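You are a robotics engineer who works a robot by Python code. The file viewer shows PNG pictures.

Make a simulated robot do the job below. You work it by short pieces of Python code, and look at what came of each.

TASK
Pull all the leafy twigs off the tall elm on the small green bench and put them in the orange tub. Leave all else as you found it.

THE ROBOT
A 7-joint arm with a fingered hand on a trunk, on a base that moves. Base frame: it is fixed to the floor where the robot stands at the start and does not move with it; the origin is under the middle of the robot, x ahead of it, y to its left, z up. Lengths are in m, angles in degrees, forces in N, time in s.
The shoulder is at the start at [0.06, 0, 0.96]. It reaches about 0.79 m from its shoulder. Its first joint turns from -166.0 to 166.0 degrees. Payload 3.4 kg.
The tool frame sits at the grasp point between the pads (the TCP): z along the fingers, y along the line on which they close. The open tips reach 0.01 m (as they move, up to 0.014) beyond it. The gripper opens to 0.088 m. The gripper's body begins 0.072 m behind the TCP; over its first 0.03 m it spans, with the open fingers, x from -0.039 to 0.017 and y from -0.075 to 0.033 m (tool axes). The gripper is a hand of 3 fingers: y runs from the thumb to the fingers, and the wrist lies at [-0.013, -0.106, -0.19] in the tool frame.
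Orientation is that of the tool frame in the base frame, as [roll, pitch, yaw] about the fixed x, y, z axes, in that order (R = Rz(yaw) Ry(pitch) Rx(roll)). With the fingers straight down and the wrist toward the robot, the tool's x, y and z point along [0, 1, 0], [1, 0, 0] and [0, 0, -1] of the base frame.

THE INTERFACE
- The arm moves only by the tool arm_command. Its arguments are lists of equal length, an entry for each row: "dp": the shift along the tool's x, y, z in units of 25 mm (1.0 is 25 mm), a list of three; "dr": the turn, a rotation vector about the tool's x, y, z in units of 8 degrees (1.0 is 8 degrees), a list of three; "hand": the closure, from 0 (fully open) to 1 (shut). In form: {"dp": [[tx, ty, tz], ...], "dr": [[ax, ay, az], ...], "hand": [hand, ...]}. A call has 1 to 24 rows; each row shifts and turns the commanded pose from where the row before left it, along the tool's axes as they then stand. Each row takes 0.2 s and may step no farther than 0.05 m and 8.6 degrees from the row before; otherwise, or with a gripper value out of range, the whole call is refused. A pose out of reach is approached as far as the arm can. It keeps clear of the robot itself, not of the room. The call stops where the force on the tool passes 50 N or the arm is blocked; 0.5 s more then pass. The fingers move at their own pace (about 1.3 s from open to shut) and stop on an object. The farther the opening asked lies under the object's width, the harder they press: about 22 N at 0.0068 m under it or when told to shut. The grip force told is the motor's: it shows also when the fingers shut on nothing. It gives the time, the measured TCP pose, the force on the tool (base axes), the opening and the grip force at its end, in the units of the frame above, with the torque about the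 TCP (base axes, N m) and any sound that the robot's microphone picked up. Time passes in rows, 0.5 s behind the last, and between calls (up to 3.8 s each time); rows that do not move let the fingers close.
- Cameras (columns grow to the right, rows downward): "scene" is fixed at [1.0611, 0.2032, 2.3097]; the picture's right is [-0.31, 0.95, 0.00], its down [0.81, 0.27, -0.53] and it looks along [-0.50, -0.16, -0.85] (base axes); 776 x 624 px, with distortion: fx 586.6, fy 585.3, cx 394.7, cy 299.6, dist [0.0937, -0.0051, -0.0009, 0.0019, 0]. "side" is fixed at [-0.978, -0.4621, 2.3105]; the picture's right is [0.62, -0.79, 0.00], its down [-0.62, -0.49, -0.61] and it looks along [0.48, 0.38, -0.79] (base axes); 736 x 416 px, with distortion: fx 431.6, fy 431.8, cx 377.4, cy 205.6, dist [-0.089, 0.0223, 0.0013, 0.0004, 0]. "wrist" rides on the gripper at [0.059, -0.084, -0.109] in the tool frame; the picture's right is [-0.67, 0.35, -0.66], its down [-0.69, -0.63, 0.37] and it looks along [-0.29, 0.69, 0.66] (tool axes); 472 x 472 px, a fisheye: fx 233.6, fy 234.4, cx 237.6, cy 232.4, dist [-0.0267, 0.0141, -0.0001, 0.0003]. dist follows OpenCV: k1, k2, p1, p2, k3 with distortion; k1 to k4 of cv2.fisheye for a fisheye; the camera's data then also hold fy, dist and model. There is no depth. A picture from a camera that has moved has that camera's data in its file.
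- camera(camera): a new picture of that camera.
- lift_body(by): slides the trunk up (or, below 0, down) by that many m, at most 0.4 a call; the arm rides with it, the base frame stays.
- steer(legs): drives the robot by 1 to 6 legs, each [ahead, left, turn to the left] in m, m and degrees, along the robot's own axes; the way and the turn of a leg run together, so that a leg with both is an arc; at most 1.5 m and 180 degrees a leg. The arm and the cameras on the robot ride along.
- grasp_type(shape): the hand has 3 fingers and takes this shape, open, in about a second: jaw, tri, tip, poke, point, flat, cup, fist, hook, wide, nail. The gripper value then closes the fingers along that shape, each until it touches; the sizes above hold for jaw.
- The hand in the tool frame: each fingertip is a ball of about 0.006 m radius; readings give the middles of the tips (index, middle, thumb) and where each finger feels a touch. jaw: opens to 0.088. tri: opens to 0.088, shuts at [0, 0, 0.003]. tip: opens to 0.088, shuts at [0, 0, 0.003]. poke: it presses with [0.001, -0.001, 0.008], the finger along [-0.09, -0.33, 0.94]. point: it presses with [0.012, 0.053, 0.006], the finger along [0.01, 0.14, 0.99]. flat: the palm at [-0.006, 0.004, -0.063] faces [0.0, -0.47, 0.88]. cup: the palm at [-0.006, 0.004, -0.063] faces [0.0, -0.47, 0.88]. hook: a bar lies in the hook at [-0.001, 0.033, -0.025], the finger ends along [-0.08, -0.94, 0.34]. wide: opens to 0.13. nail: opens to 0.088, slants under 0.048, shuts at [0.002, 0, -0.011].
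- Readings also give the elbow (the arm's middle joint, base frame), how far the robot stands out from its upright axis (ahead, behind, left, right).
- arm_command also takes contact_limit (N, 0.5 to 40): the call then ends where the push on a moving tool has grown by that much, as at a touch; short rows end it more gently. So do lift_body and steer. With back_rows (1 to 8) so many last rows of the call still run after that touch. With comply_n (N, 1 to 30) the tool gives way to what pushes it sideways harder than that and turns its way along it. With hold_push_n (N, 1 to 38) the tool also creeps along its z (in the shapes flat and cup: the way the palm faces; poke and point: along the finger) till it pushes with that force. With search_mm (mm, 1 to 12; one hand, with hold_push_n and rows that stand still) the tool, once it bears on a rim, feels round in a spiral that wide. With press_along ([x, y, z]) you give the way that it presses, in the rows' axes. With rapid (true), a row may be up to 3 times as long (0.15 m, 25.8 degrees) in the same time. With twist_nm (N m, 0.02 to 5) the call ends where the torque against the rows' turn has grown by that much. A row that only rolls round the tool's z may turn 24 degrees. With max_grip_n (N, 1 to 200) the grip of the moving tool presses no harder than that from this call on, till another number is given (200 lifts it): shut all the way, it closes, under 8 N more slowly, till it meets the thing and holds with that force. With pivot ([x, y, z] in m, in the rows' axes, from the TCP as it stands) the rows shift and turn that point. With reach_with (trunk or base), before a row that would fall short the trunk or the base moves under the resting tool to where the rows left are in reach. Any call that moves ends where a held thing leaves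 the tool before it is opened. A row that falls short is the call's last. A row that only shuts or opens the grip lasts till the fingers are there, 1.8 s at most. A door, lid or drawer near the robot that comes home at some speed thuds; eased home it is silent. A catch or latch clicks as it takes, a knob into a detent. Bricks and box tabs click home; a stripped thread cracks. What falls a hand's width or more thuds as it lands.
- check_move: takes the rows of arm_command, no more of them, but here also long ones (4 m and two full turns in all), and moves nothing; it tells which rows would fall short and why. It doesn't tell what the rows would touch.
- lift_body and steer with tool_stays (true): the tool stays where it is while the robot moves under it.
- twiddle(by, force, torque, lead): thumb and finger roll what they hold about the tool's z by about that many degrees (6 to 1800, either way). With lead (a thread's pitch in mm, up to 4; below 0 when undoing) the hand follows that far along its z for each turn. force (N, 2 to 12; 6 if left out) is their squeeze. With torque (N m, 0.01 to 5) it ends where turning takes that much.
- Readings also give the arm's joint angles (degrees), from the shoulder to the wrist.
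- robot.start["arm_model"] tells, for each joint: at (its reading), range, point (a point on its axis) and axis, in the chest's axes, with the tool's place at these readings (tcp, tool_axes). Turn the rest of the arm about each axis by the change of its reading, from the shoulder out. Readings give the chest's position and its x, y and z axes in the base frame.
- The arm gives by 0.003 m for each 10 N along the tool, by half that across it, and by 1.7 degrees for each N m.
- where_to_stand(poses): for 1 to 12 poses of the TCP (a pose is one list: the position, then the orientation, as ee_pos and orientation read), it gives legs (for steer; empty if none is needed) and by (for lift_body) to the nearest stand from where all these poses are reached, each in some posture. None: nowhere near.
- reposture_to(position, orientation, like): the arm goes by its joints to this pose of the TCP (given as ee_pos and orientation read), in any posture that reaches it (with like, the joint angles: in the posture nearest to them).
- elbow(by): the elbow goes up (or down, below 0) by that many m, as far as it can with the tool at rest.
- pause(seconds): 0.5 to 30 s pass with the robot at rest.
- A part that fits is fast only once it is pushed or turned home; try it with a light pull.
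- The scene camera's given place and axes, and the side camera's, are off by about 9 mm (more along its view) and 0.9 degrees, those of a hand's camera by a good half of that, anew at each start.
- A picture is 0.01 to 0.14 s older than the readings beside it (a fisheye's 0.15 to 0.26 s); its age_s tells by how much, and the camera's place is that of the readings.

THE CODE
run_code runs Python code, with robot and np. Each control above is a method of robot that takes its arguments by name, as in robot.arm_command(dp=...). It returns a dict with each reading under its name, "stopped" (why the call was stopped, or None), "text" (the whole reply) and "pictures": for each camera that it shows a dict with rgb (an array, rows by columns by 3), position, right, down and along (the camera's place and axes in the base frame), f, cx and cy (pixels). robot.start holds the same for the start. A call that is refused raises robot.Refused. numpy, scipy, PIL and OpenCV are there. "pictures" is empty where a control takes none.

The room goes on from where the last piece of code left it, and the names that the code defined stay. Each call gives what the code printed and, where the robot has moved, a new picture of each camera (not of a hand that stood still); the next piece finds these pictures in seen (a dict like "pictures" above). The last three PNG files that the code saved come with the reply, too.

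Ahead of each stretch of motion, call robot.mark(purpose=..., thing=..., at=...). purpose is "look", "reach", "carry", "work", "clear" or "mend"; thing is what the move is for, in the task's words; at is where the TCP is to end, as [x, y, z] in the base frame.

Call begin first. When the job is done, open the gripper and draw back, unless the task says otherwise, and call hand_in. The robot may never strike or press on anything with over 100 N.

Request:
begin()

```text
The code runs in /workdir/runs/start0.
t: 0.0
ee_pos: [0.2619, -0.2201, 1.2576]
orientation: [-180.0, -0.1, 90.1]
wrist_force: [0.1, 0.0, 0.7]
torque: [-0.01, -0.03, 0.0]
grip_width: 0.0877
grasp_force: 0.0
shape: jaw
fingertips: [[0.0049, 0.049, 0.0023], [-0.0096, 0.0502, 0.0035], [0.0001, -0.05, 0.0015]]
joint angles: [23.3, 1.6, -46.5, 48.5, 38.4, 110.7, -49.3]
elbow: [0.0785, -0.03, 1.2201]
trunk travel left (down, up): [-0.433, 0.157]
robot x, y, heading: [-0.0019, -0.0008, 0.0]
stands out: [0.325, 0.275, 0.27, 0.284]
chest position: [-0.0013, 0.0001, 0.9595]
chest axes: [[1.0, 0.0, 0.0007], [0.0, 1.0, -0.0002], [-0.0007, 0.0002, 1.0]]
at 0 s; pictures: scene, wrist, side
```

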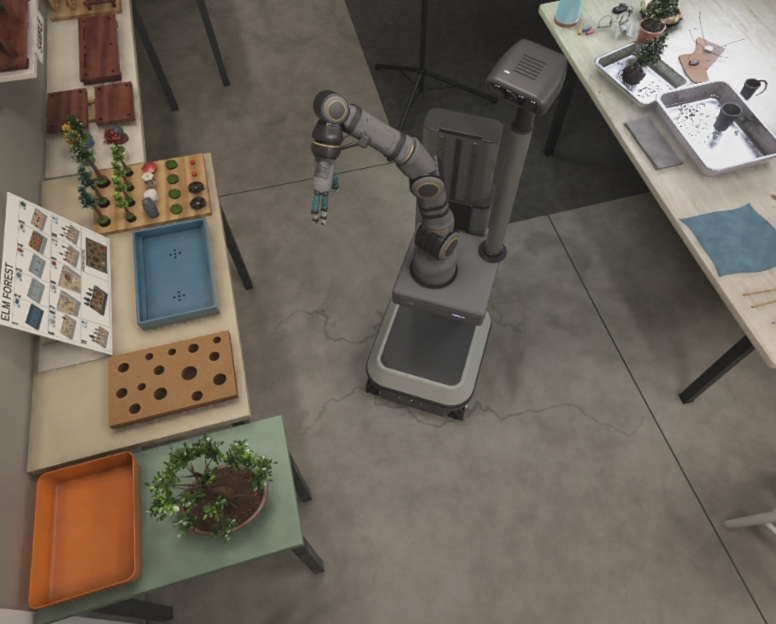

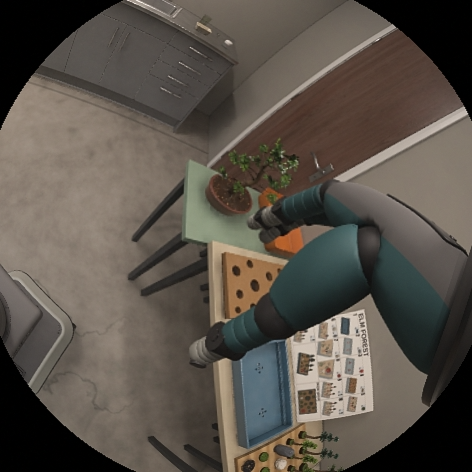

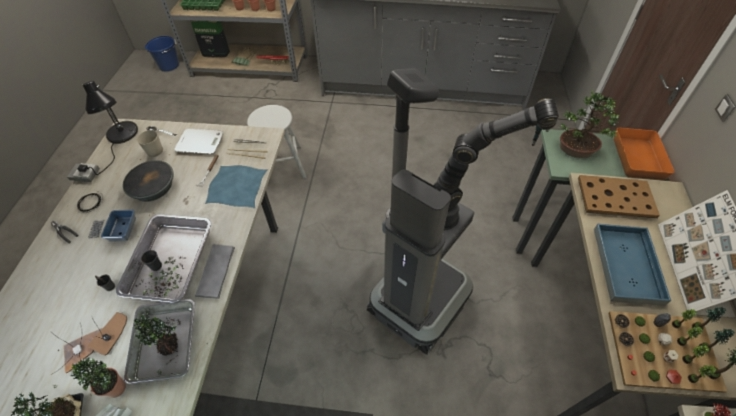

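```python
import numpy as np, cv2
from PIL import Image
print(robot.start.keys())
for k,v in robot.start.items():
    if k not in('pictures','text'): print(k,v)
P=robot.start['pictures']
for k,v in P.items():
    print(k,{a:b for a,b in v.items() if a!='rgb'})
def crop(p,box,s,name):
    im=Image.fromarray(p['rgb']).crop(box); im=im.resize((im.width*s,im.height*s),Image.LANCZOS); im.save(name)
crop(P['scene'],(120,410,320,580),5,'a.png')
crop(P['side'],(530,70,690,200),6,'b.png')
crop(P['wrist'],(180,120,330,260),6,'c.png')
```

```text
dict_keys(['stopped', 'text', 't', 'ee_pos', 'orientation', 'wrist_force', 'torque', 'grip_width', 'grasp_force', 'shape', 'fingertips', 'joint angles', 'elbow', 'trunk travel left (down, up)', 'robot x, y, heading', 'stands out', 'chest position', 'chest axes', 'pictures', 'arm_model'])
stopped None
t 0.0
ee_pos [0.2619, -0.2201, 1.2576]
orientation [-180.0, -0.1, 90.1]
wrist_force [0.1, 0.0, 0.7]
torque [-0.01, -0.03, 0.0]
grip_width 0.0877
grasp_force 0.0
shape jaw
fingertips [[0.0049, 0.049, 0.0023], [-0.0096, 0.0502, 0.0035], [0.0001, -0.05, 0.0015]]
joint angles [23.3, 1.6, -46.5, 48.5, 38.4, 110.7, -49.3]
elbow [0.0785, -0.03, 1.2201]
trunk travel left (down, up) [-0.433, 0.157]
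robot x, y, heading [-0.0019, -0.0008, 0.0]
stands out [0.325, 0.275, 0.27, 0.284]
chest position [-0.0013, 0.0001, 0.9595]
chest axes [[1.0, 0.0, 0.0007], [0.0, 1.0, -0.0002], [-0.0007, 0.0002, 1.0]]
arm_model {'at': [23.26, 1.56, -46.52, 48.52, 38.42, 110.71, -49.28], 'range': [[-164.0, 164.0], [-84.0, 118.0], [-147.0, 147.0], [2.0, 147.0], [-164.0, 164.0], [-115.0, 115.0], [-172.0, 172.0]], 'point': [[0.0606, -0.0002, -0.1532], [0.0607, -0.0002, 0.0003], [0.0627, -0.0011, 0.0784], [0.0792, -0.0352, 0.2599], [0.0994, -0.0848, 0.3504], [0.1577, -0.2348, 0.4872], [0.1998, -0.2346, 0.4313]], 'axis': [[-0.0007, 0.0002, -1.0], [0.395, 0.9187, -0.0001], [0.0257, -0.0109, 0.9996], [0.9381, 0.3457, -0.0203], [0.2757, -0.7102, 0.6477], [0.6049, 0.6519, 0.4573], [0.6013, 0.0027, -0.7991]], 'slides': [False, False, False, False, False, False, False], 'tcp': [0.2634, -0.2215, 0.2974], 'tool_axes': [[-0.0011, 1.0, 0.0025], [1.0, 0.0011, -0.0007], [-0.0007, 0.0025, -1.0]]}
scene {'position': array([1.0611, 0.2032, 2.3097]), 'right': array([-0.3134,  0.9496,  0.    ]), 'down': array([ 0.8078,  0.2666, -0.5258]), 'along': array([-0.4993, -0.1648, -0.8506]), 'f': 586.6, 'cx': 394.7, 'cy': 299.6, 'fy': 585.3, 'dist': array([ 0.0937, -0.0051, -0.0009,  0.0019,  0.    ]), 'model': 'radial', 'age_s': 0.036}
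wrist {'position': array([ 0.177 , -0.1616,  1.367 ]), 'right': array([ 0.35  , -0.6706,  0.6539]), 'down': array([-0.6283, -0.6859, -0.3671]), 'along': array([ 0.6948, -0.2824, -0.6615]), 'f': 233.6, 'cx': 237.6, 'cy': 232.4, 'fy': 234.4, 'dist': array([-0.0267,  0.0141, -0.0001,  0.0003]), 'model': 'fisheye', 'age_s': 0.244}
side {'position': array([-0.978 , -0.4621,  2.3105]), 'right': array([ 0.6168, -0.7871,  0.    ]), 'down': array([-0.6213, -0.4868, -0.614 ]), 'along': array([ 0.4833,  0.3787, -0.7893]), 'f': 431.6, 'cx': 377.4, 'cy': 205.6, 'fy': 431.8, 'dist': array([-0.089 ,  0.0223,  0.0013,  0.0004,  0.    ]), 'model': 'radial', 'age_s': 0.045}
at 0 s; pictures: a.png, b.png, c.png
```

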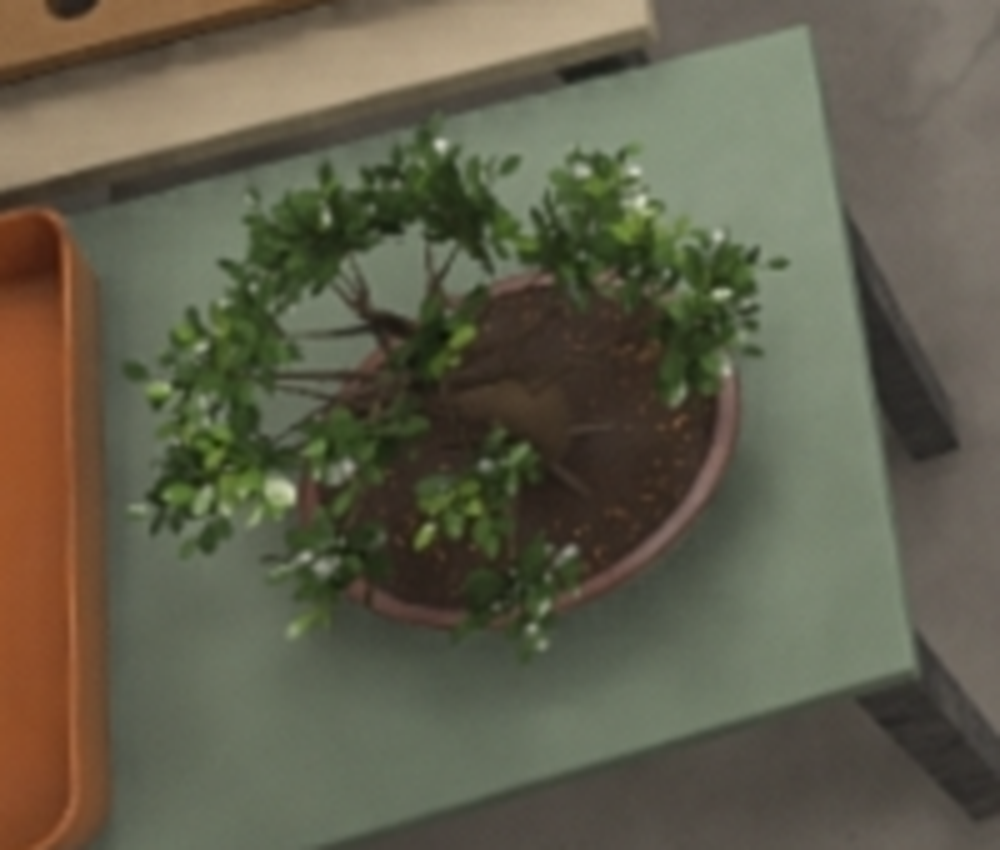

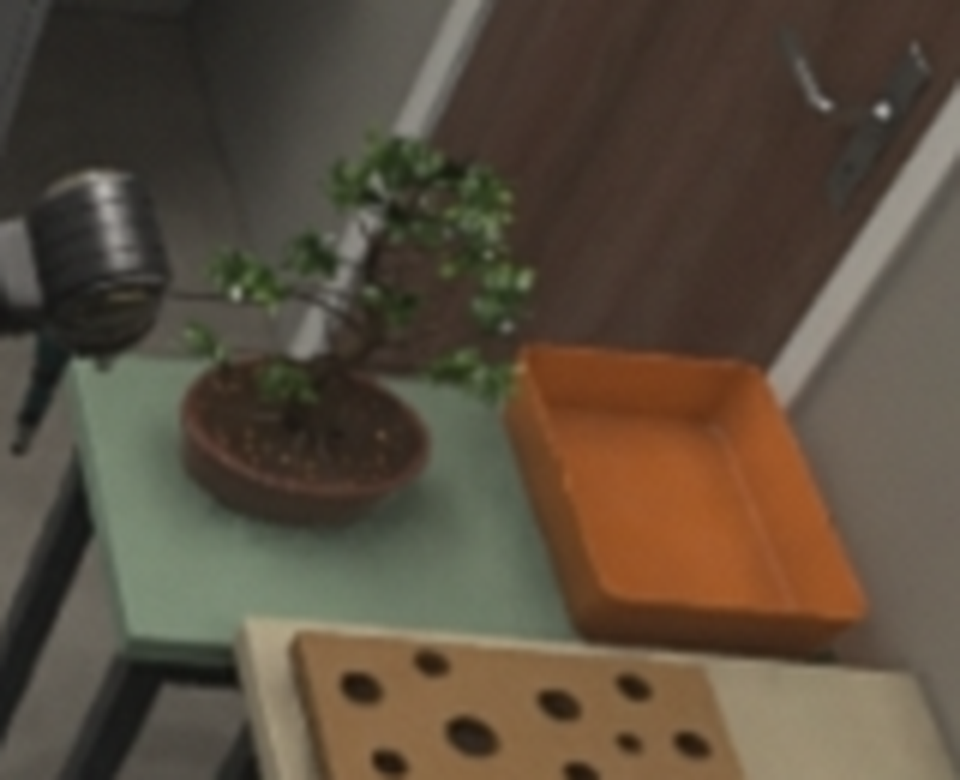

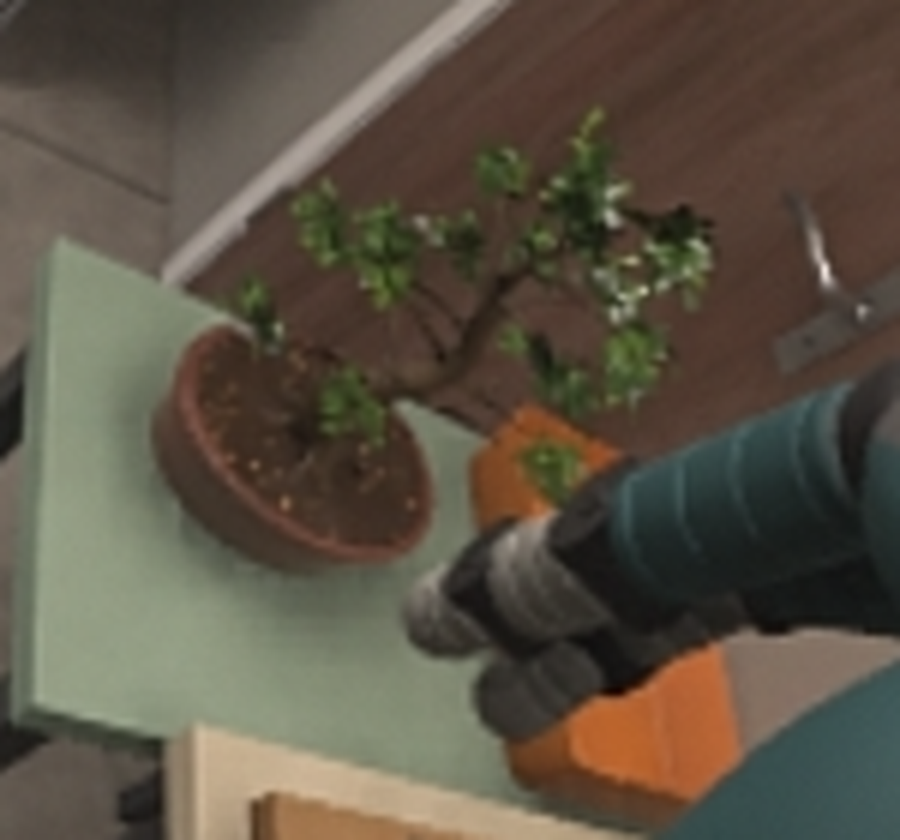

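```python
from scipy.spatial.transform import Rotation as Rot
def camRK(p):
    R=np.array([p['right'],p['down'],p['along']],float)
    U,_,Vt=np.linalg.svd(R); R=U@Vt
    K=np.array([[p['f'],0,p['cx']],[0,p.get('fy',p['f']),p['cy']],[0,0,1.]])
    return R,K
def proj(p,X):
    X=np.atleast_2d(np.array(X,float)); R,K=camRK(p)
    Xc=(X-np.array(p['position']))@R.T
    if p['model']=='fisheye':
        r=np.hypot(Xc[:,0],Xc[:,1])+1e-12; th=np.arctan2(r,Xc[:,2]); k=p['dist']
        td=th*(1+k[0]*th**2+k[1]*th**4+k[2]*th**6+k[3]*th**8)
        return np.c_[K[0,0]*td*Xc[:,0]/r+K[0,2],K[1,1]*td*Xc[:,1]/r+K[1,2]]
    uv,_=cv2.projectPoints(Xc.reshape(-1,1,3),np.zeros(3),np.zeros(3),K,np.array(p['dist'],float))
    return uv.reshape(-1,2)
def ray(p,uv):
    R,K=camRK(p); uv=np.array(uv,float)
    if p['model']=='fisheye':
        x=(uv[0]-K[0,2])/K[0,0]; y=(uv[1]-K[1,2])/K[1,1]; td=np.hypot(x,y)+1e-12; k=p['dist']; th=td
        for _ in range(30):
            th=td/(1+k[0]*th**2+k[1]*th**4+k[2]*th**6+k[3]*th**8)
        d=np.array([np.sin(th)*x/td,np.sin(th)*y/td,np.cos(th)])
    else:
        n=cv2.undistortPoints(uv.reshape(1,1,2),K,np.array(p['dist'],float)).ravel(); d=np.array([n[0],n[1],1.])
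    d=R.T@d
    return np.array(p['position'],float),d/np.linalg.norm(d)
def tri(obs):
    A=np.zeros((3,3));b=np.zeros(3)
    for p,uv in obs:
        o,d=ray(p,uv); M=np.eye(3)-np.outer(d,d); A+=M;b+=M@o
    X=np.linalg.solve(A,b)
    return X,[np.round(proj(p,X)[0]-uv,1) for p,uv in obs]
def onz(p,uv,z):
    o,d=ray(p,uv); return o+d*(z-o[2])/d[2]
S,W,D=P['scene'],P['wrist'],P['side']
sc=lambda x,y:(120+x/5-.5,410+y/5-.5)
sd=lambda x,y:(530+x/6-.5,70+y/6-.5)
wr=lambda x,y:(180+x/6-.5,120+y/6-.5)
np.set_printoptions(precision=4,suppress=True,linewidth=150)
print('bench c1',tri([(S,sc(806,27)),(D,sd(128,642)),(W,wr(25,708))]))
print('bench c2',tri([(S,sc(916,667)),(D,sd(75,360)),(W,wr(60,238))]))
print('table c',tri([(S,sc(648,25)),(D,sd(248,622)),(W,wr(195,728))]))
print('trunk base',tri([(S,sc(545,440)),(D,sd(292,420)),(W,wr(305,430))]))
# average pictures
def avg(cam,n=8):
    ps=[robot.camera(camera=cam)['pictures'][cam] for _ in range(n)]
    p=dict(ps[-1]); p['rgb']=np.clip(np.mean([q['rgb'].astype(float) for q in ps],0)+.5,0,255).astype(np.uint8); return p
import time
t=time.time()
S0=avg('scene',4); print(time.time()-t)
print(np.abs(S0['rgb'].astype(int)-S['rgb']).mean())
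crop(S0,(0,170,130,380),5,'a.png')
crop(S0,(20,400,330,624),4,'b.png')
```

```text
bench c1 (array([ 0.6109, -0.2699,  0.7775]), [array([0.9, 0.4]), array([-1.5,  0.2]), array([2.8, 0.7])])
bench c2 (array([ 0.8901, -0.0909,  0.782 ]), [array([-1.7,  0.1]), array([-2.1,  0.1]), array([1.7, 0.4])])
table c (array([ 0.6484, -0.3407,  0.8176]), [array([-0.6,  0.5]), array([-2. ,  0.3]), array([2.3, 0.5])])
trunk base (array([ 0.8588, -0.2852,  0.8451]), [array([-0.8,  0.5]), array([-1.8,  0.6]), array([ 1.9, -0. ])])
5.195210218429565
0.6551809355449819
at 0 s; pictures: a.png, b.png
```

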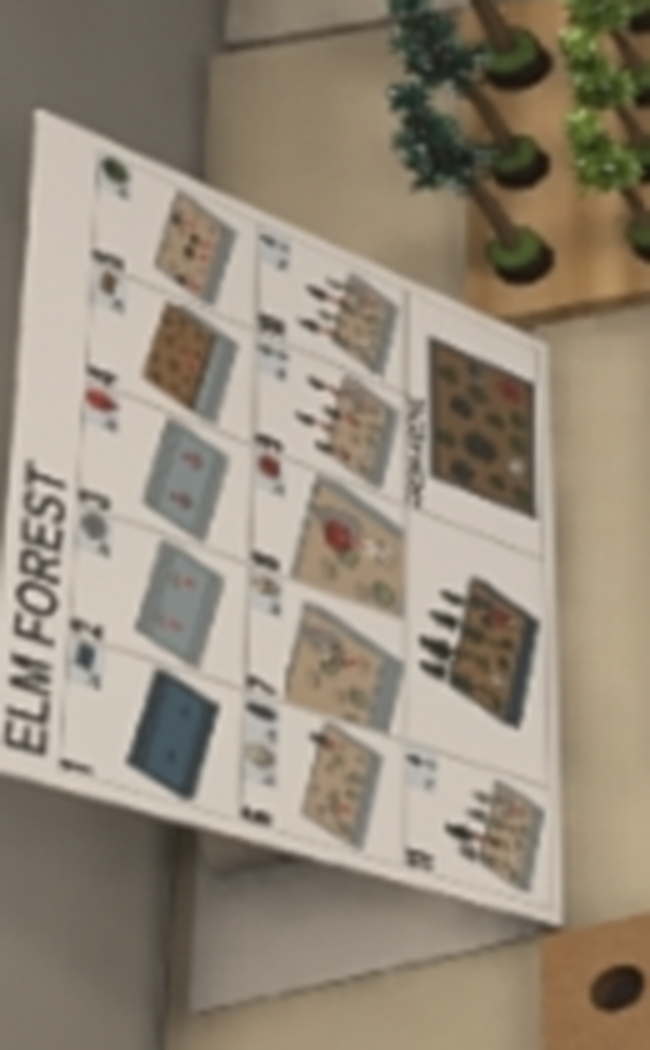

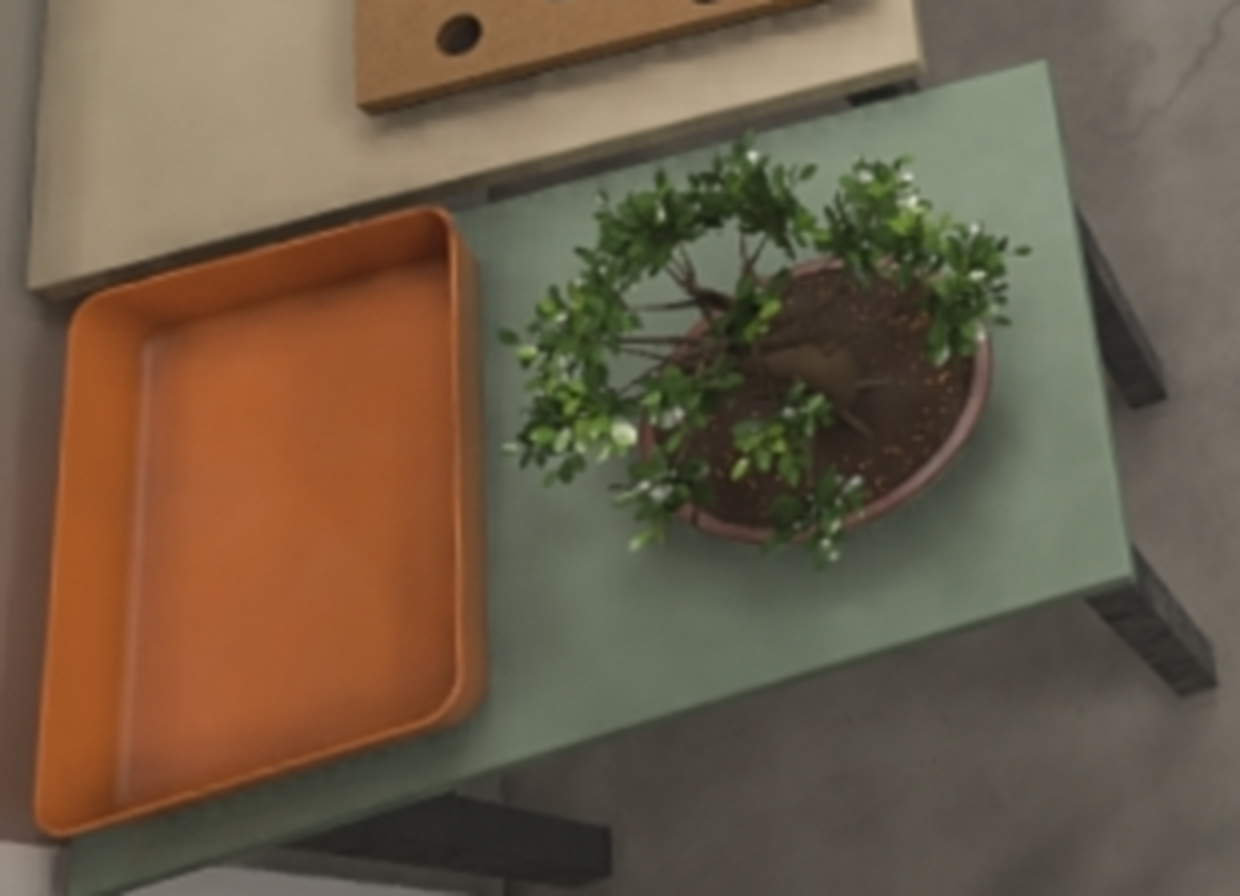

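```python
s4=lambda x,y:(20+x/4-.5,400+y/4-.5)
c1=onz(S,s4(1045,62),.78); c2=onz(S,s4(1132,575),.78); c3=onz(S,s4(90,893),.78)
print(c1,c2,c3, onz(S,s4(465,210),.78))
for a,b in [((440,210),(600,598)),((452,715),(525,348)),((42,828),(755,368)),((80,305),(865,612))]:
    print('tub',tri([(S,s4(*a)),(D,sd(*b))]))
print('floor',[onz(D,q,0) for q in [(322,95),(527,105),(560,85),(290,175),(272,232),(515,222),(522,255),(535,266)]])
print('legs',[onz(S,q,0) for q in [(311,499),(323,571),(170,617),(685,402),(728,524),(251,288)]])
print('base',[onz(S,q,0.1) for q in [(367,385),(465,415)]],[onz(S,q,0.25) for q in [(368,368),(467,398)]])
# top-down map
def topview(p,z,x0,x1,y0,y1,res):
    xs=np.arange(x1,x0,-res); ys=np.arange(y1,y0,-res)
    X,Y=np.meshgrid(xs,ys,indexing='ij')
    uv=proj(p,np.c_[X.ravel(),Y.ravel(),np.full(X.size,z)]).astype(np.float32).reshape(X.shape+(2,))
    return cv2.remap(p['rgb'],uv[...,0],uv[...,1],cv2.INTER_CUBIC)
a=topview(D,0,-.5,3,-1.5,1.5,.004);b=topview(S,0,-.5,3,-1.5,1.5,.004)
im=np.hstack([a,b]).copy()
for off in (0,750):
    for x in np.arange(-.5,3,.5): cv2.line(im,(off,int((3-x)/.004)),(off+750,int((3-x)/.004)),(255,255,0),1); cv2.putText(im,'%.1f'%x,(off,int((3-x)/.004)),0,.5,(255,255,0))
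    for y in np.arange(-1.5,1.5,.5): cv2.line(im,(off+int((1.5-y)/.004),0),(off+int((1.5-y)/.004),875),(255,255,0),1); cv2.putText(im,'%.1f'%y,(off+int((1.5-y)/.004),15),0,.5,(255,255,0))
Image.fromarray(im).save('a.png')
crop(D,(330,40,580,370),3,'b.png')
crop(S,(290,20,590,430),3,'c.png')
```

```text
[ 0.6114 -0.2716  0.78  ] [ 0.8892 -0.0877  0.78  ] [ 1.2033 -0.5687  0.78  ] [ 0.8164 -0.5854  0.78  ]
tub (array([ 0.8314, -0.5662,  0.8457]), [array([-0.1, -0. ]), array([-0.1,  0. ])])
tub (array([ 1.0751, -0.4115,  0.8504]), [array([-4.6, -0.1]), array([-2. ,  0.1])])
tub (array([ 1.181 , -0.5837,  0.8522]), [array([-4.4, -0. ]), array([-1.7,  0.2])])
tub (array([ 0.9447, -0.7394,  0.8505]), [array([-3.3, -0.3]), array([-1.6,  0.2])])
floor [array([1.088 , 1.7593, 0.    ]), array([2.0638, 0.3164, 0.    ]), array([2.5164, 0.2057, 0.    ]), array([0.2681, 1.3152, 0.    ]), array([-0.1576,  1.0526,  0.    ]), array([ 0.8924, -0.1579,  0.    ]), array([ 0.6883, -0.3115,  0.    ]), array([ 0.6662, -0.4126,  0.    ])]
legs [array([ 0.6503, -0.2669,  0.    ]), array([ 0.862 , -0.1311,  0.    ]), array([ 1.1436, -0.5702,  0.    ]), array([-0.1974,  1.0345,  0.    ]), array([0.2378, 1.2006, 0.    ]), array([-0.1449, -0.9009,  0.    ])]
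base [array([ 0.1869, -0.2038,  0.1   ]), array([0.1851, 0.2047, 0.1   ])] [array([ 0.1787, -0.1963,  0.25  ]), array([0.178 , 0.1951, 0.25  ])]
at 0 s; pictures: a.png, b.png, c.png
```

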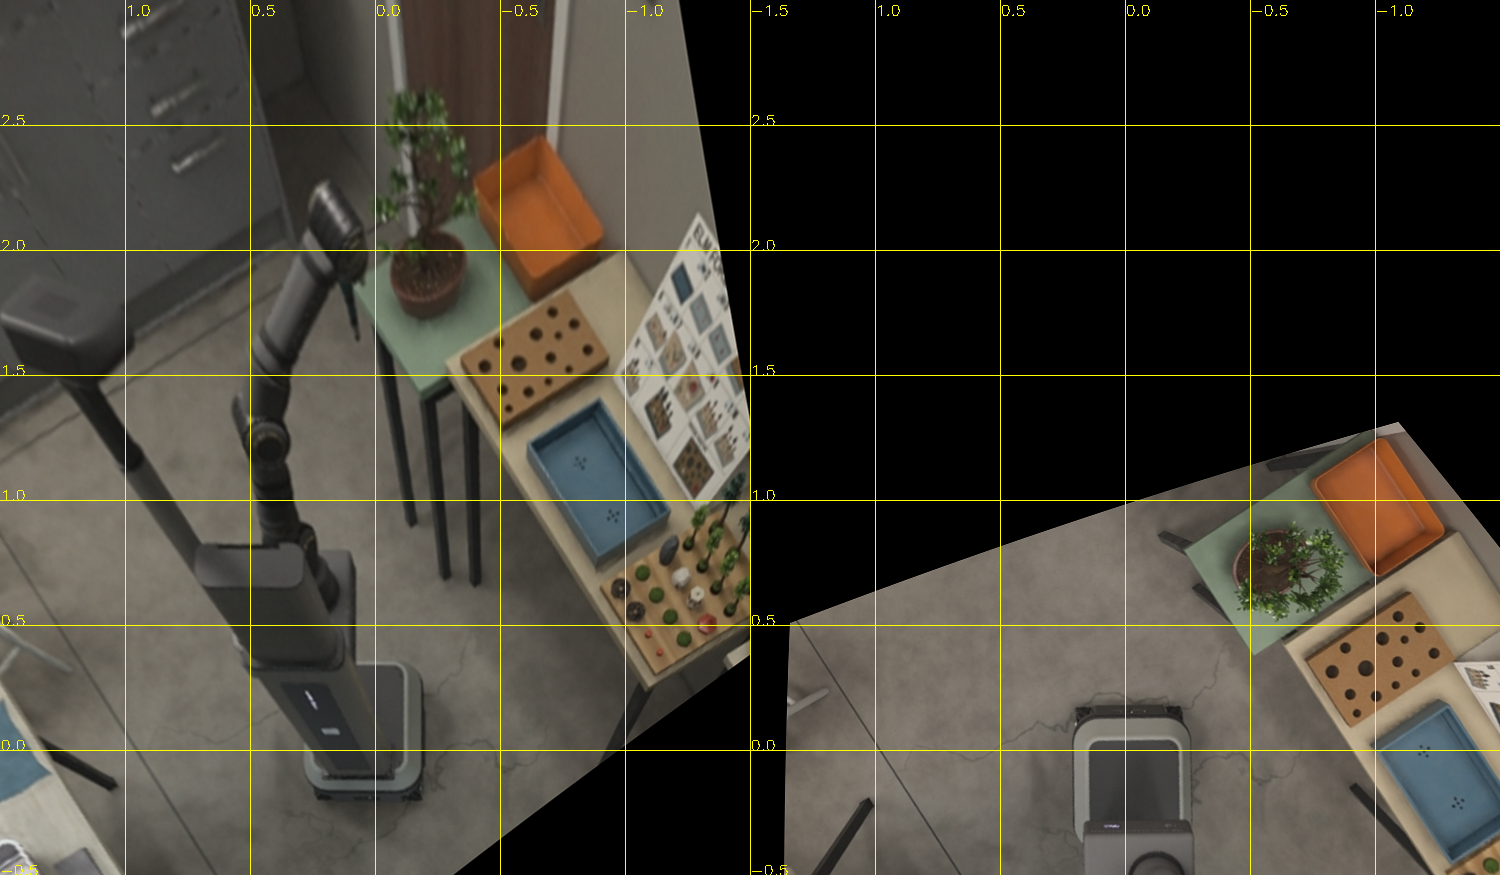

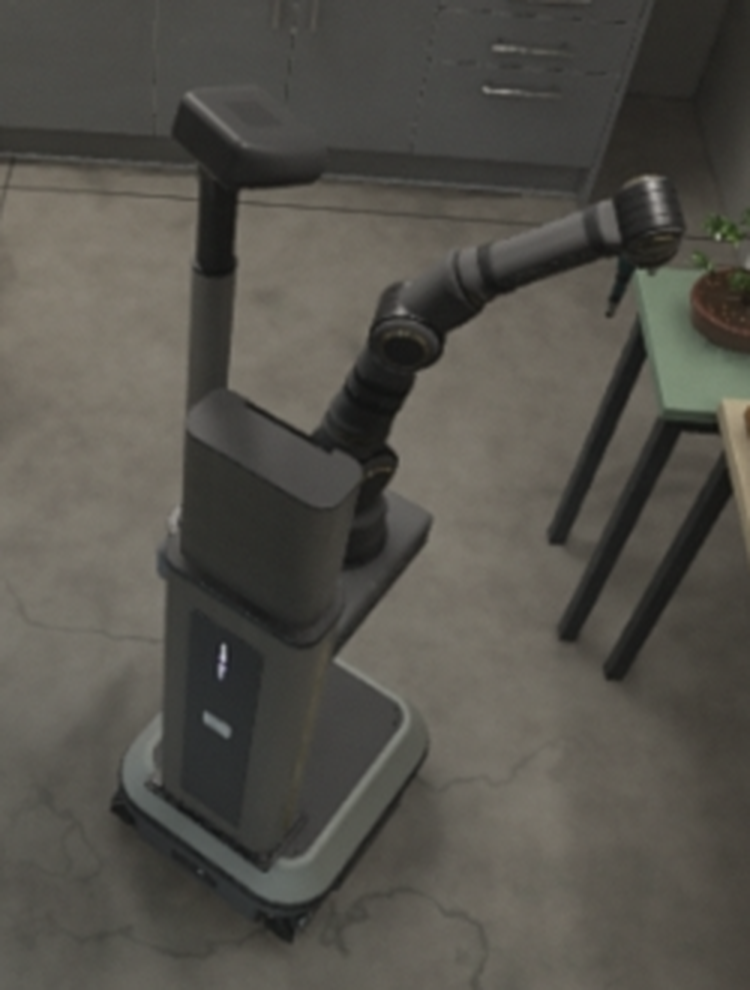

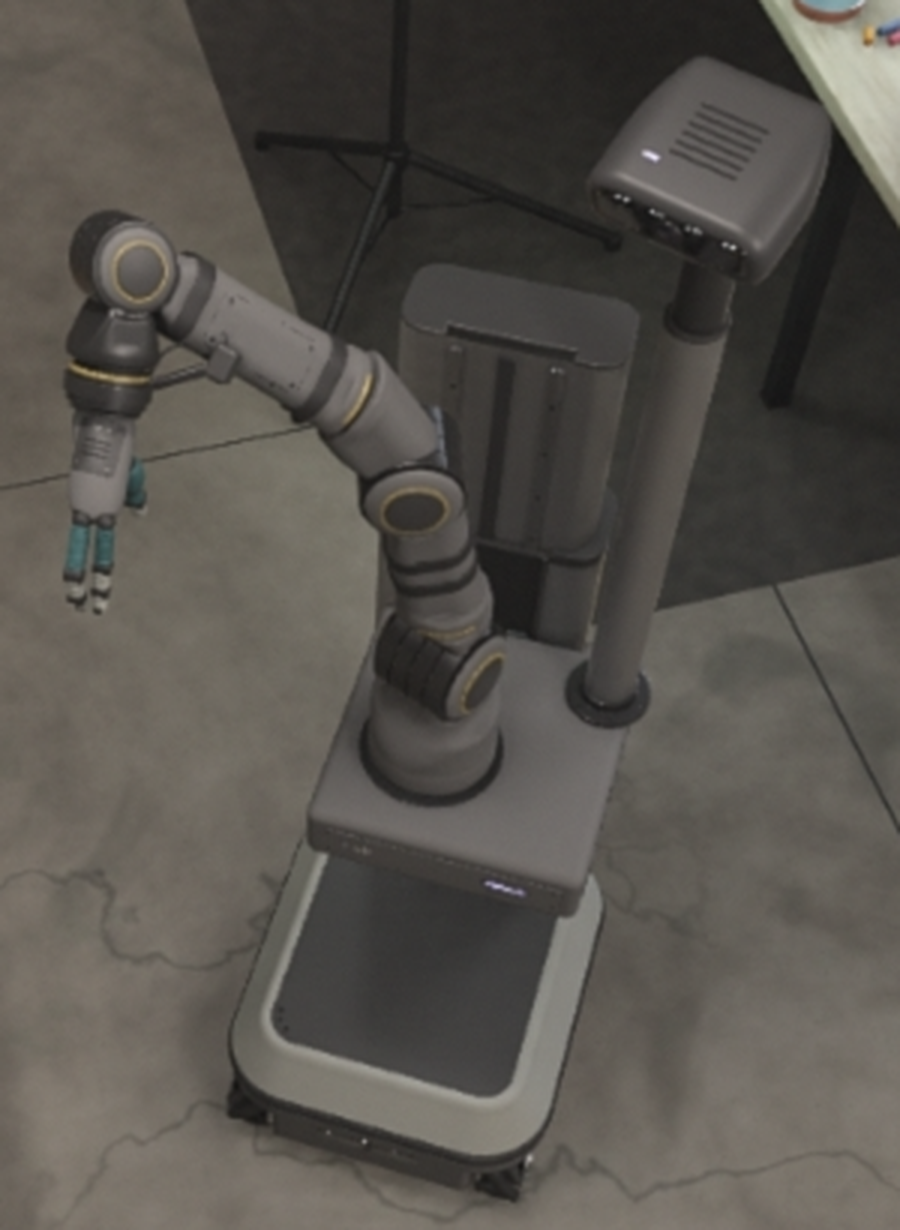

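```python
print('platform',tri([(S,(290+310/3,20+815/3)),(D,(330+430/3,40+515/3))]))
print('base fr',tri([(S,(290+235/3,20+1055/3)),(D,(330+428/3,40+735/3))]))
print('head',tri([(S,(290+592/3,20+180/3)),(D,(330+325/3,40+155/3))]))
D0=avg('side',4); W0=avg('wrist',4)
crop(D0,(550,85,630,165),12,'a.png')
crop(W0,(200,130,310,220),10,'b.png')
crop(S0,(140,425,285,550),8,'c.png')
AM=robot.start['arm_model']
q_at=np.radians(AM['at']); PT=np.array(AM['point']); AX=np.array(AM['axis']); AX/=np.linalg.norm(AX,axis=1)[:,None]
RNG=np.radians(np.array(AM['range']))
R_t0=np.array(AM['tool_axes']).T; U_,_,V_=np.linalg.svd(R_t0); R_t0=U_@V_; p_t0=np.array(AM['tcp'])
def rotm(a,t):
    K=np.array([[0,-a[2],a[1]],[a[2],0,-a[0]],[-a[1],a[0],0]]); return np.eye(3)+np.sin(t)*K+(1-np.cos(t))*K@K
def fk(q,full=False):
    R=np.eye(3);t=np.zeros(3);pts=[];axs=[]
    for i in range(7):
        pts.append(R@PT[i]+t);axs.append(R@AX[i])
        Ri=rotm(AX[i],q[i]-q_at[i]); t=t+R@(PT[i]-Ri@PT[i]); R=R@Ri
    if full: return R@p_t0+t,R@R_t0,np.array(pts),np.array(axs)
    return R@p_t0+t,R@R_t0
print(fk(np.zeros(7),True))
```

```text
platform (array([ 0.1632, -0.0969,  0.8234]), [array([0.2, 0. ]), array([0.1, 0. ])])
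base fr (array([ 0.1853, -0.1968,  0.2302]), [array([-0.9, -0. ]), array([-0.6, -0.2])])
head (array([-0.0047,  0.0592,  1.4836]), [array([ 1. , -0.2]), array([0.6, 0.3])])
(array([0.091 , 0.0123, 0.7865]), array([[ 0.0001, -0.7981,  0.6025],
       [ 1.    , -0.    , -0.0002],
       [ 0.0002,  0.6025,  0.7981]]), array([[ 0.0606, -0.0002, -0.1532],
       [ 0.0607, -0.0002,  0.0003],
       [ 0.0608, -0.0003,  0.0784],
       [ 0.0951, -0.0003,  0.2606],
       [ 0.0609, -0.0004,  0.3601],
       [ 0.0611, -0.0004,  0.5713],
       [ 0.0612, -0.0003,  0.6413]]), array([[-0.0007,  0.0002, -1.    ],
       [ 0.0001,  1.    ,  0.0002],
       [ 0.0007, -0.0002,  1.    ],
       [ 0.    ,  1.    ,  0.0002],
       [ 0.0007, -0.0002,  1.    ],
       [ 0.0002,  1.    ,  0.0002],
       [ 0.0008, -0.0002,  1.    ]]))
at 0 s; pictures: a.png, b.png, c.png
```

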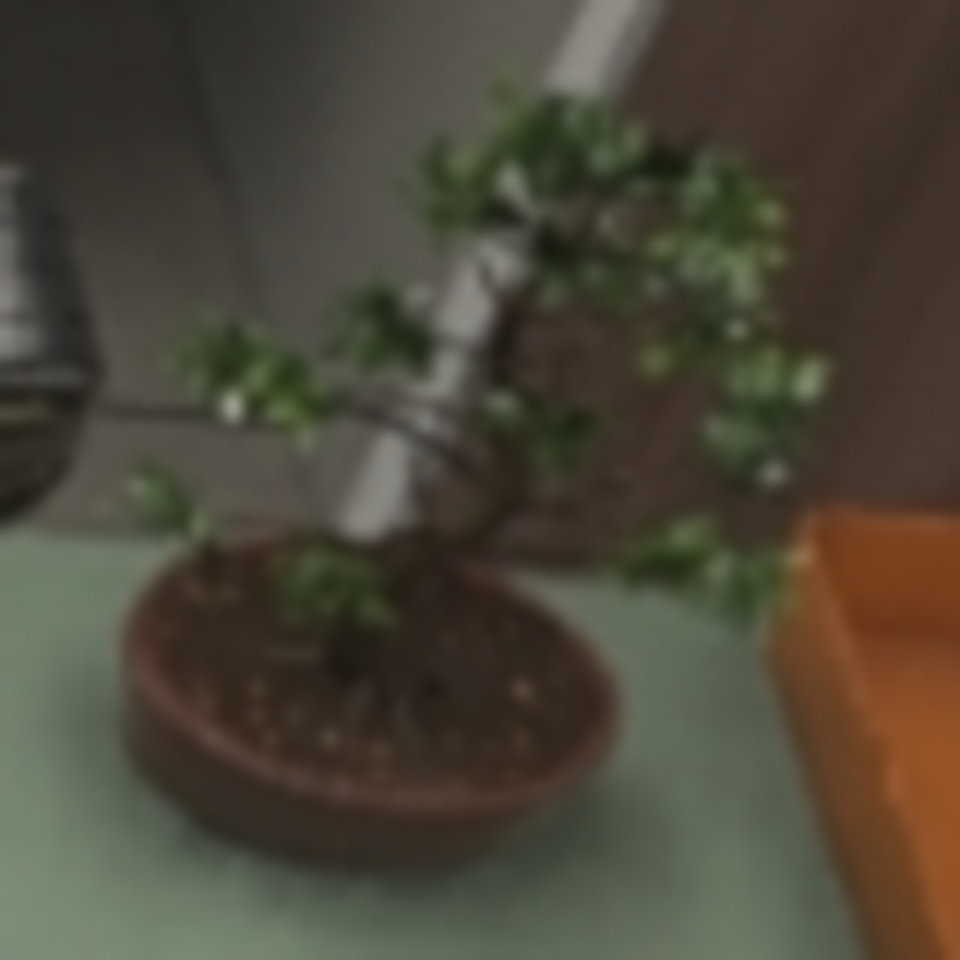

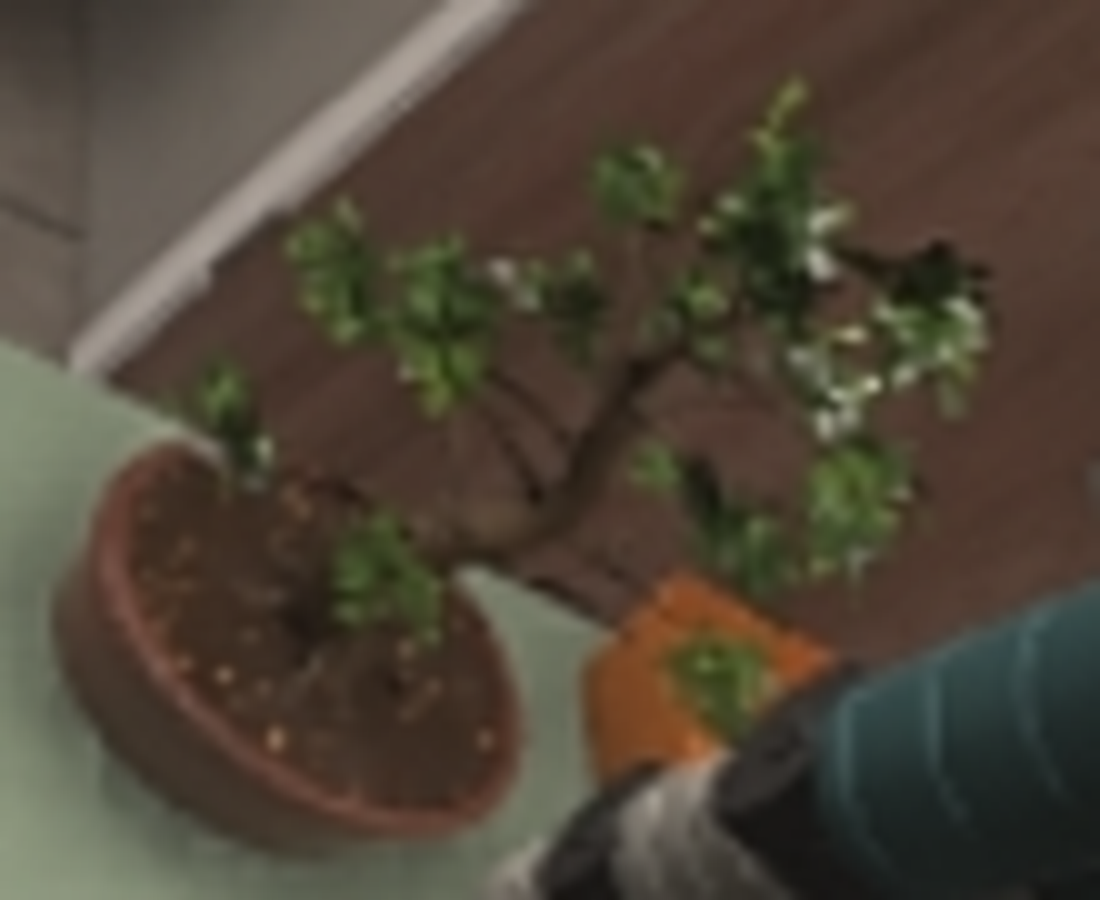

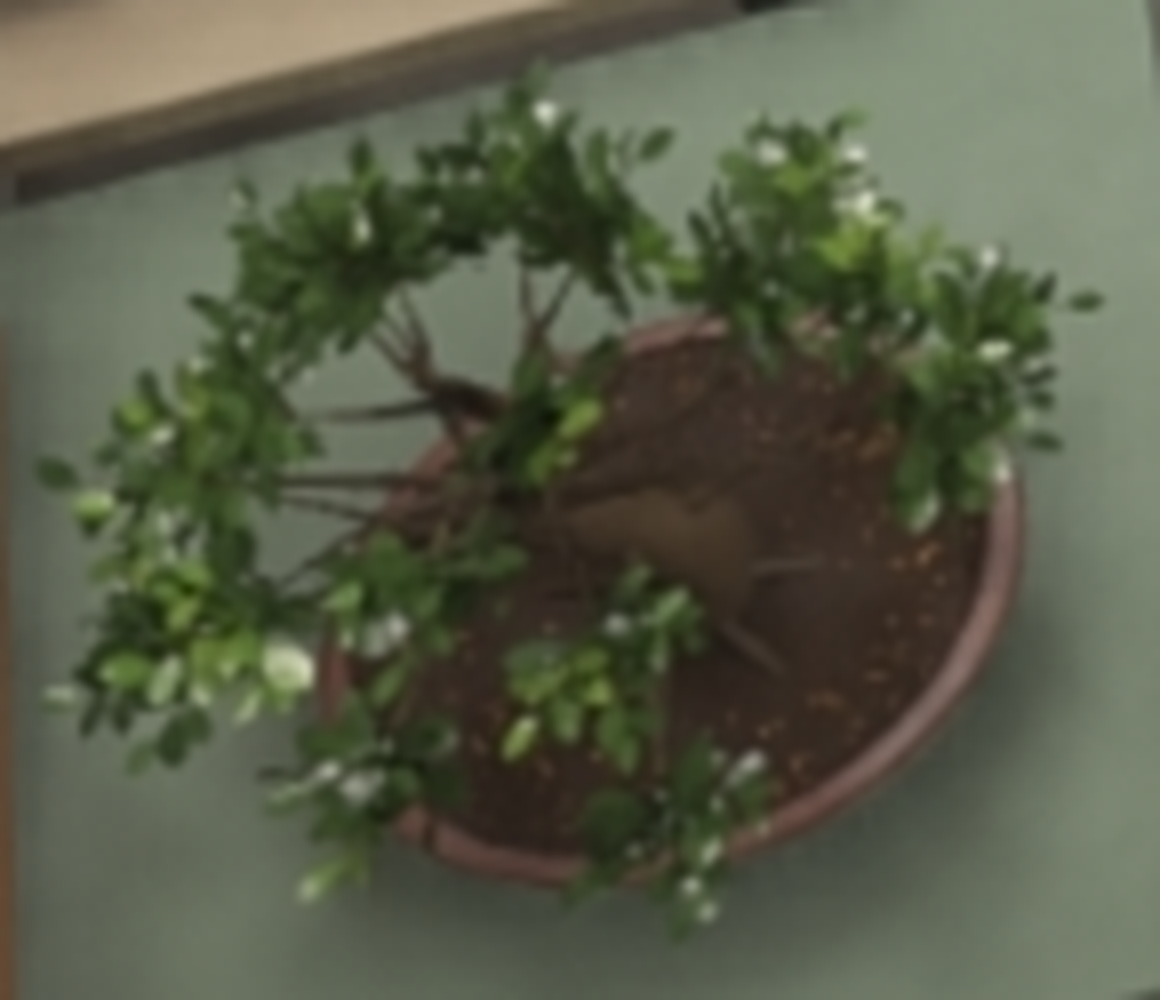

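```python
def gmask(rgb):
    a=rgb.astype(float); r,g,b=a[...,0],a[...,1],a[...,2]
    return ((g-b)/(g+8)>0.30)&(g>r*1.05)
xs=np.arange(.66,1.06,.005);ys=np.arange(-.5,-.1,.005);zs=np.arange(.84,1.25,.005)
G=np.stack(np.meshgrid(xs,ys,zs,indexing='ij'),-1).reshape(-1,3)
ok=np.ones(len(G),bool)
for p,sh in ((S0,(.5,-.5)),(D0,(1.8,-.4)),(W0,(-2.1,-.3))):
    m=cv2.dilate(gmask(p['rgb']).astype(np.uint8),np.ones((2,2),np.uint8))
    uv=np.round(proj(p,G)+sh).astype(int); uv[:,0]=uv[:,0].clip(0,m.shape[1]-1); uv[:,1]=uv[:,1].clip(0,m.shape[0]-1)
    ok&=m[uv[:,1],uv[:,0]]>0
V=G[ok]; print(len(V),V.min(0),V.max(0))
try:
    import matplotlib; print('mpl',matplotlib.__version__)
except Exception as e: print(e)
im=np.full((800,1600,3),255,np.uint8)
for v in V[np.argsort(V[:,2])]:
    c=cv2.applyColorMap(np.uint8([[(v[2]-.84)/.36*255]]),cv2.COLORMAP_JET)[0,0][::-1].tolist()
    cv2.circle(im,(int((v[0]-.66)*2000),int((-.1-v[1])*2000)),5,c,-1)
    cv2.circle(im,(800+int((v[0]-.66)*2000),int((1.24-v[2])*2000)),5,c,-1)
Image.fromarray(im).save('a.png')
```

```text
3847 [ 0.74  -0.425  0.84 ] [ 0.98  -0.185  1.135]
No module named 'matplotlib'
at 0 s; pictures: a.png
```

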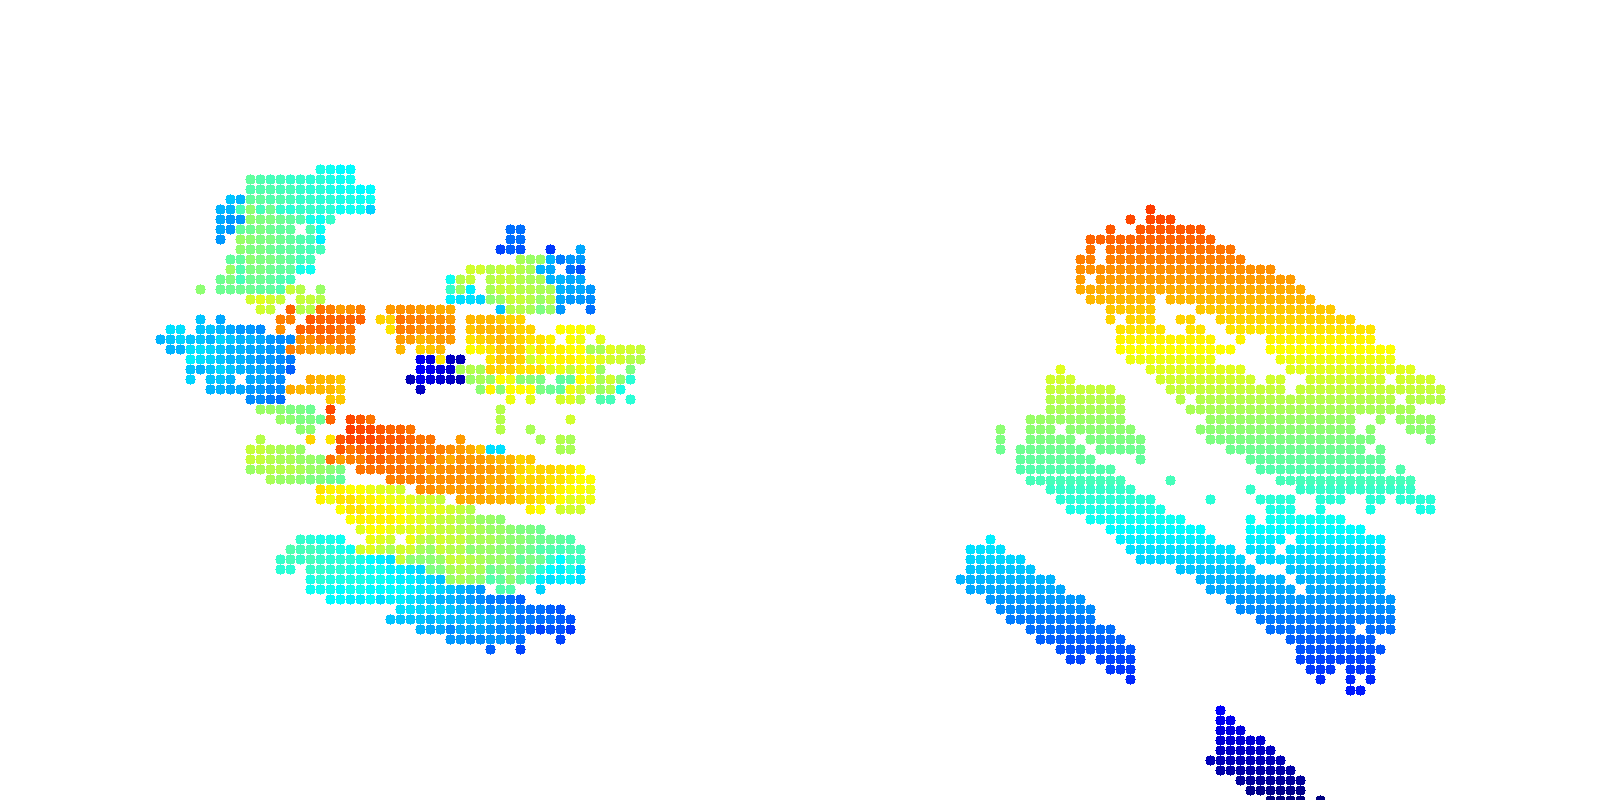

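```python
ST={'r':robot.start}
def upd(r):
    ST['r']=r; return r
def pose(r=None):
    r=r or ST['r']; return np.array(r['ee_pos'],float),Rot.from_euler('xyz',r['orientation'],degrees=True).as_matrix()
def brief(r):
    print({k:r.get(k) for k in ('stopped','t','ee_pos','orientation','wrist_force','grip_width','grasp_force','joint angles','robot x, y, heading','chest position')})
def leg_to(x,y,h,frm=None):
    x0,y0,h0=frm or ST['r']['robot x, y, heading']
    d=Rot.from_euler('z',-h0,degrees=True).apply([x-x0,y-y0,0]); dh=(h-h0+180)%360-180; a=np.radians(dh)
    s=1 if abs(a)<1e-6 else (a/2)/np.sin(a/2)
    d=Rot.from_euler('z',-a/2).apply(d)*s
    return [float(d[0]),float(d[1]),float(dh)]
TC=np.array([.86,-.305,1.0])
def orbit(az,rad=.56): return TC[0]+rad*np.cos(np.radians(az)),TC[1]+rad*np.sin(np.radians(az)),az-180
VIEWS=[]
def snap(tag,n=3):
    rs=[robot.camera(camera='wrist') for _ in range(n)]
    p=dict(rs[-1]['pictures']['wrist']); p['rgb']=np.clip(np.mean([q['pictures']['wrist']['rgb'].astype(float) for q in rs],0)+.5,0,255).astype(np.uint8)
    p['tag']=tag; p['tool']=pose(); p['base']=ST['r']['robot x, y, heading']; VIEWS.append(p); return p
W0['tag']='start';W0['tool']=pose();W0['base']=ST['r']['robot x, y, heading'];VIEWS.append(W0)
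x,y,h=orbit(135); L=leg_to(x,y,h); print(x,y,h,L)
e=Rot.from_euler('z',h,degrees=True).apply([.264,-.22,1.258])+[x,y,0]
robot.mark(purpose='reach',thing='leafy twigs of the tall elm',at=e.tolist())
r=upd(robot.steer(legs=[L])); print(r['text'])
p=snap('o135hi'); crop(p,(0,0,472,472),2,'a.png')
```

```text
0.4640202025355334 0.09097979746446666 -45 [0.4056782082963481, 0.26997913989119215, -45.0]
t: 3.1
ee_pos: [0.4945, -0.2477, 1.2568]
orientation: [179.9, -0.1, 44.7]
wrist_force: [0.2, -0.5, -0.1]
torque: [0.05, 0.0, -0.01]
grip_width: 0.0877
grasp_force: 0.0
shape: jaw
fingertips: [[0.0049, 0.049, 0.0023], [-0.0096, 0.0502, 0.0035], [0.0001, -0.05, 0.0015]]
joint angles: [23.2, 1.5, -46.4, 48.7, 38.3, 110.6, -49.2]
elbow: [0.4993, 0.0143, 1.2183]
trunk travel left (down, up): [-0.433, 0.157]
robot x, y, heading: [0.4704, 0.0965, -45.6]
stands out: [0.326, 0.277, 0.281, 0.284]
chest position: [0.4677, 0.0941, 0.9587]
chest axes: [[0.701, -0.7132, 0.0007], [0.7132, 0.701, -0.0003], [-0.0003, 0.0007, 1.0]]
at 3 s; pictures: scene, wrist, side, a.png
```

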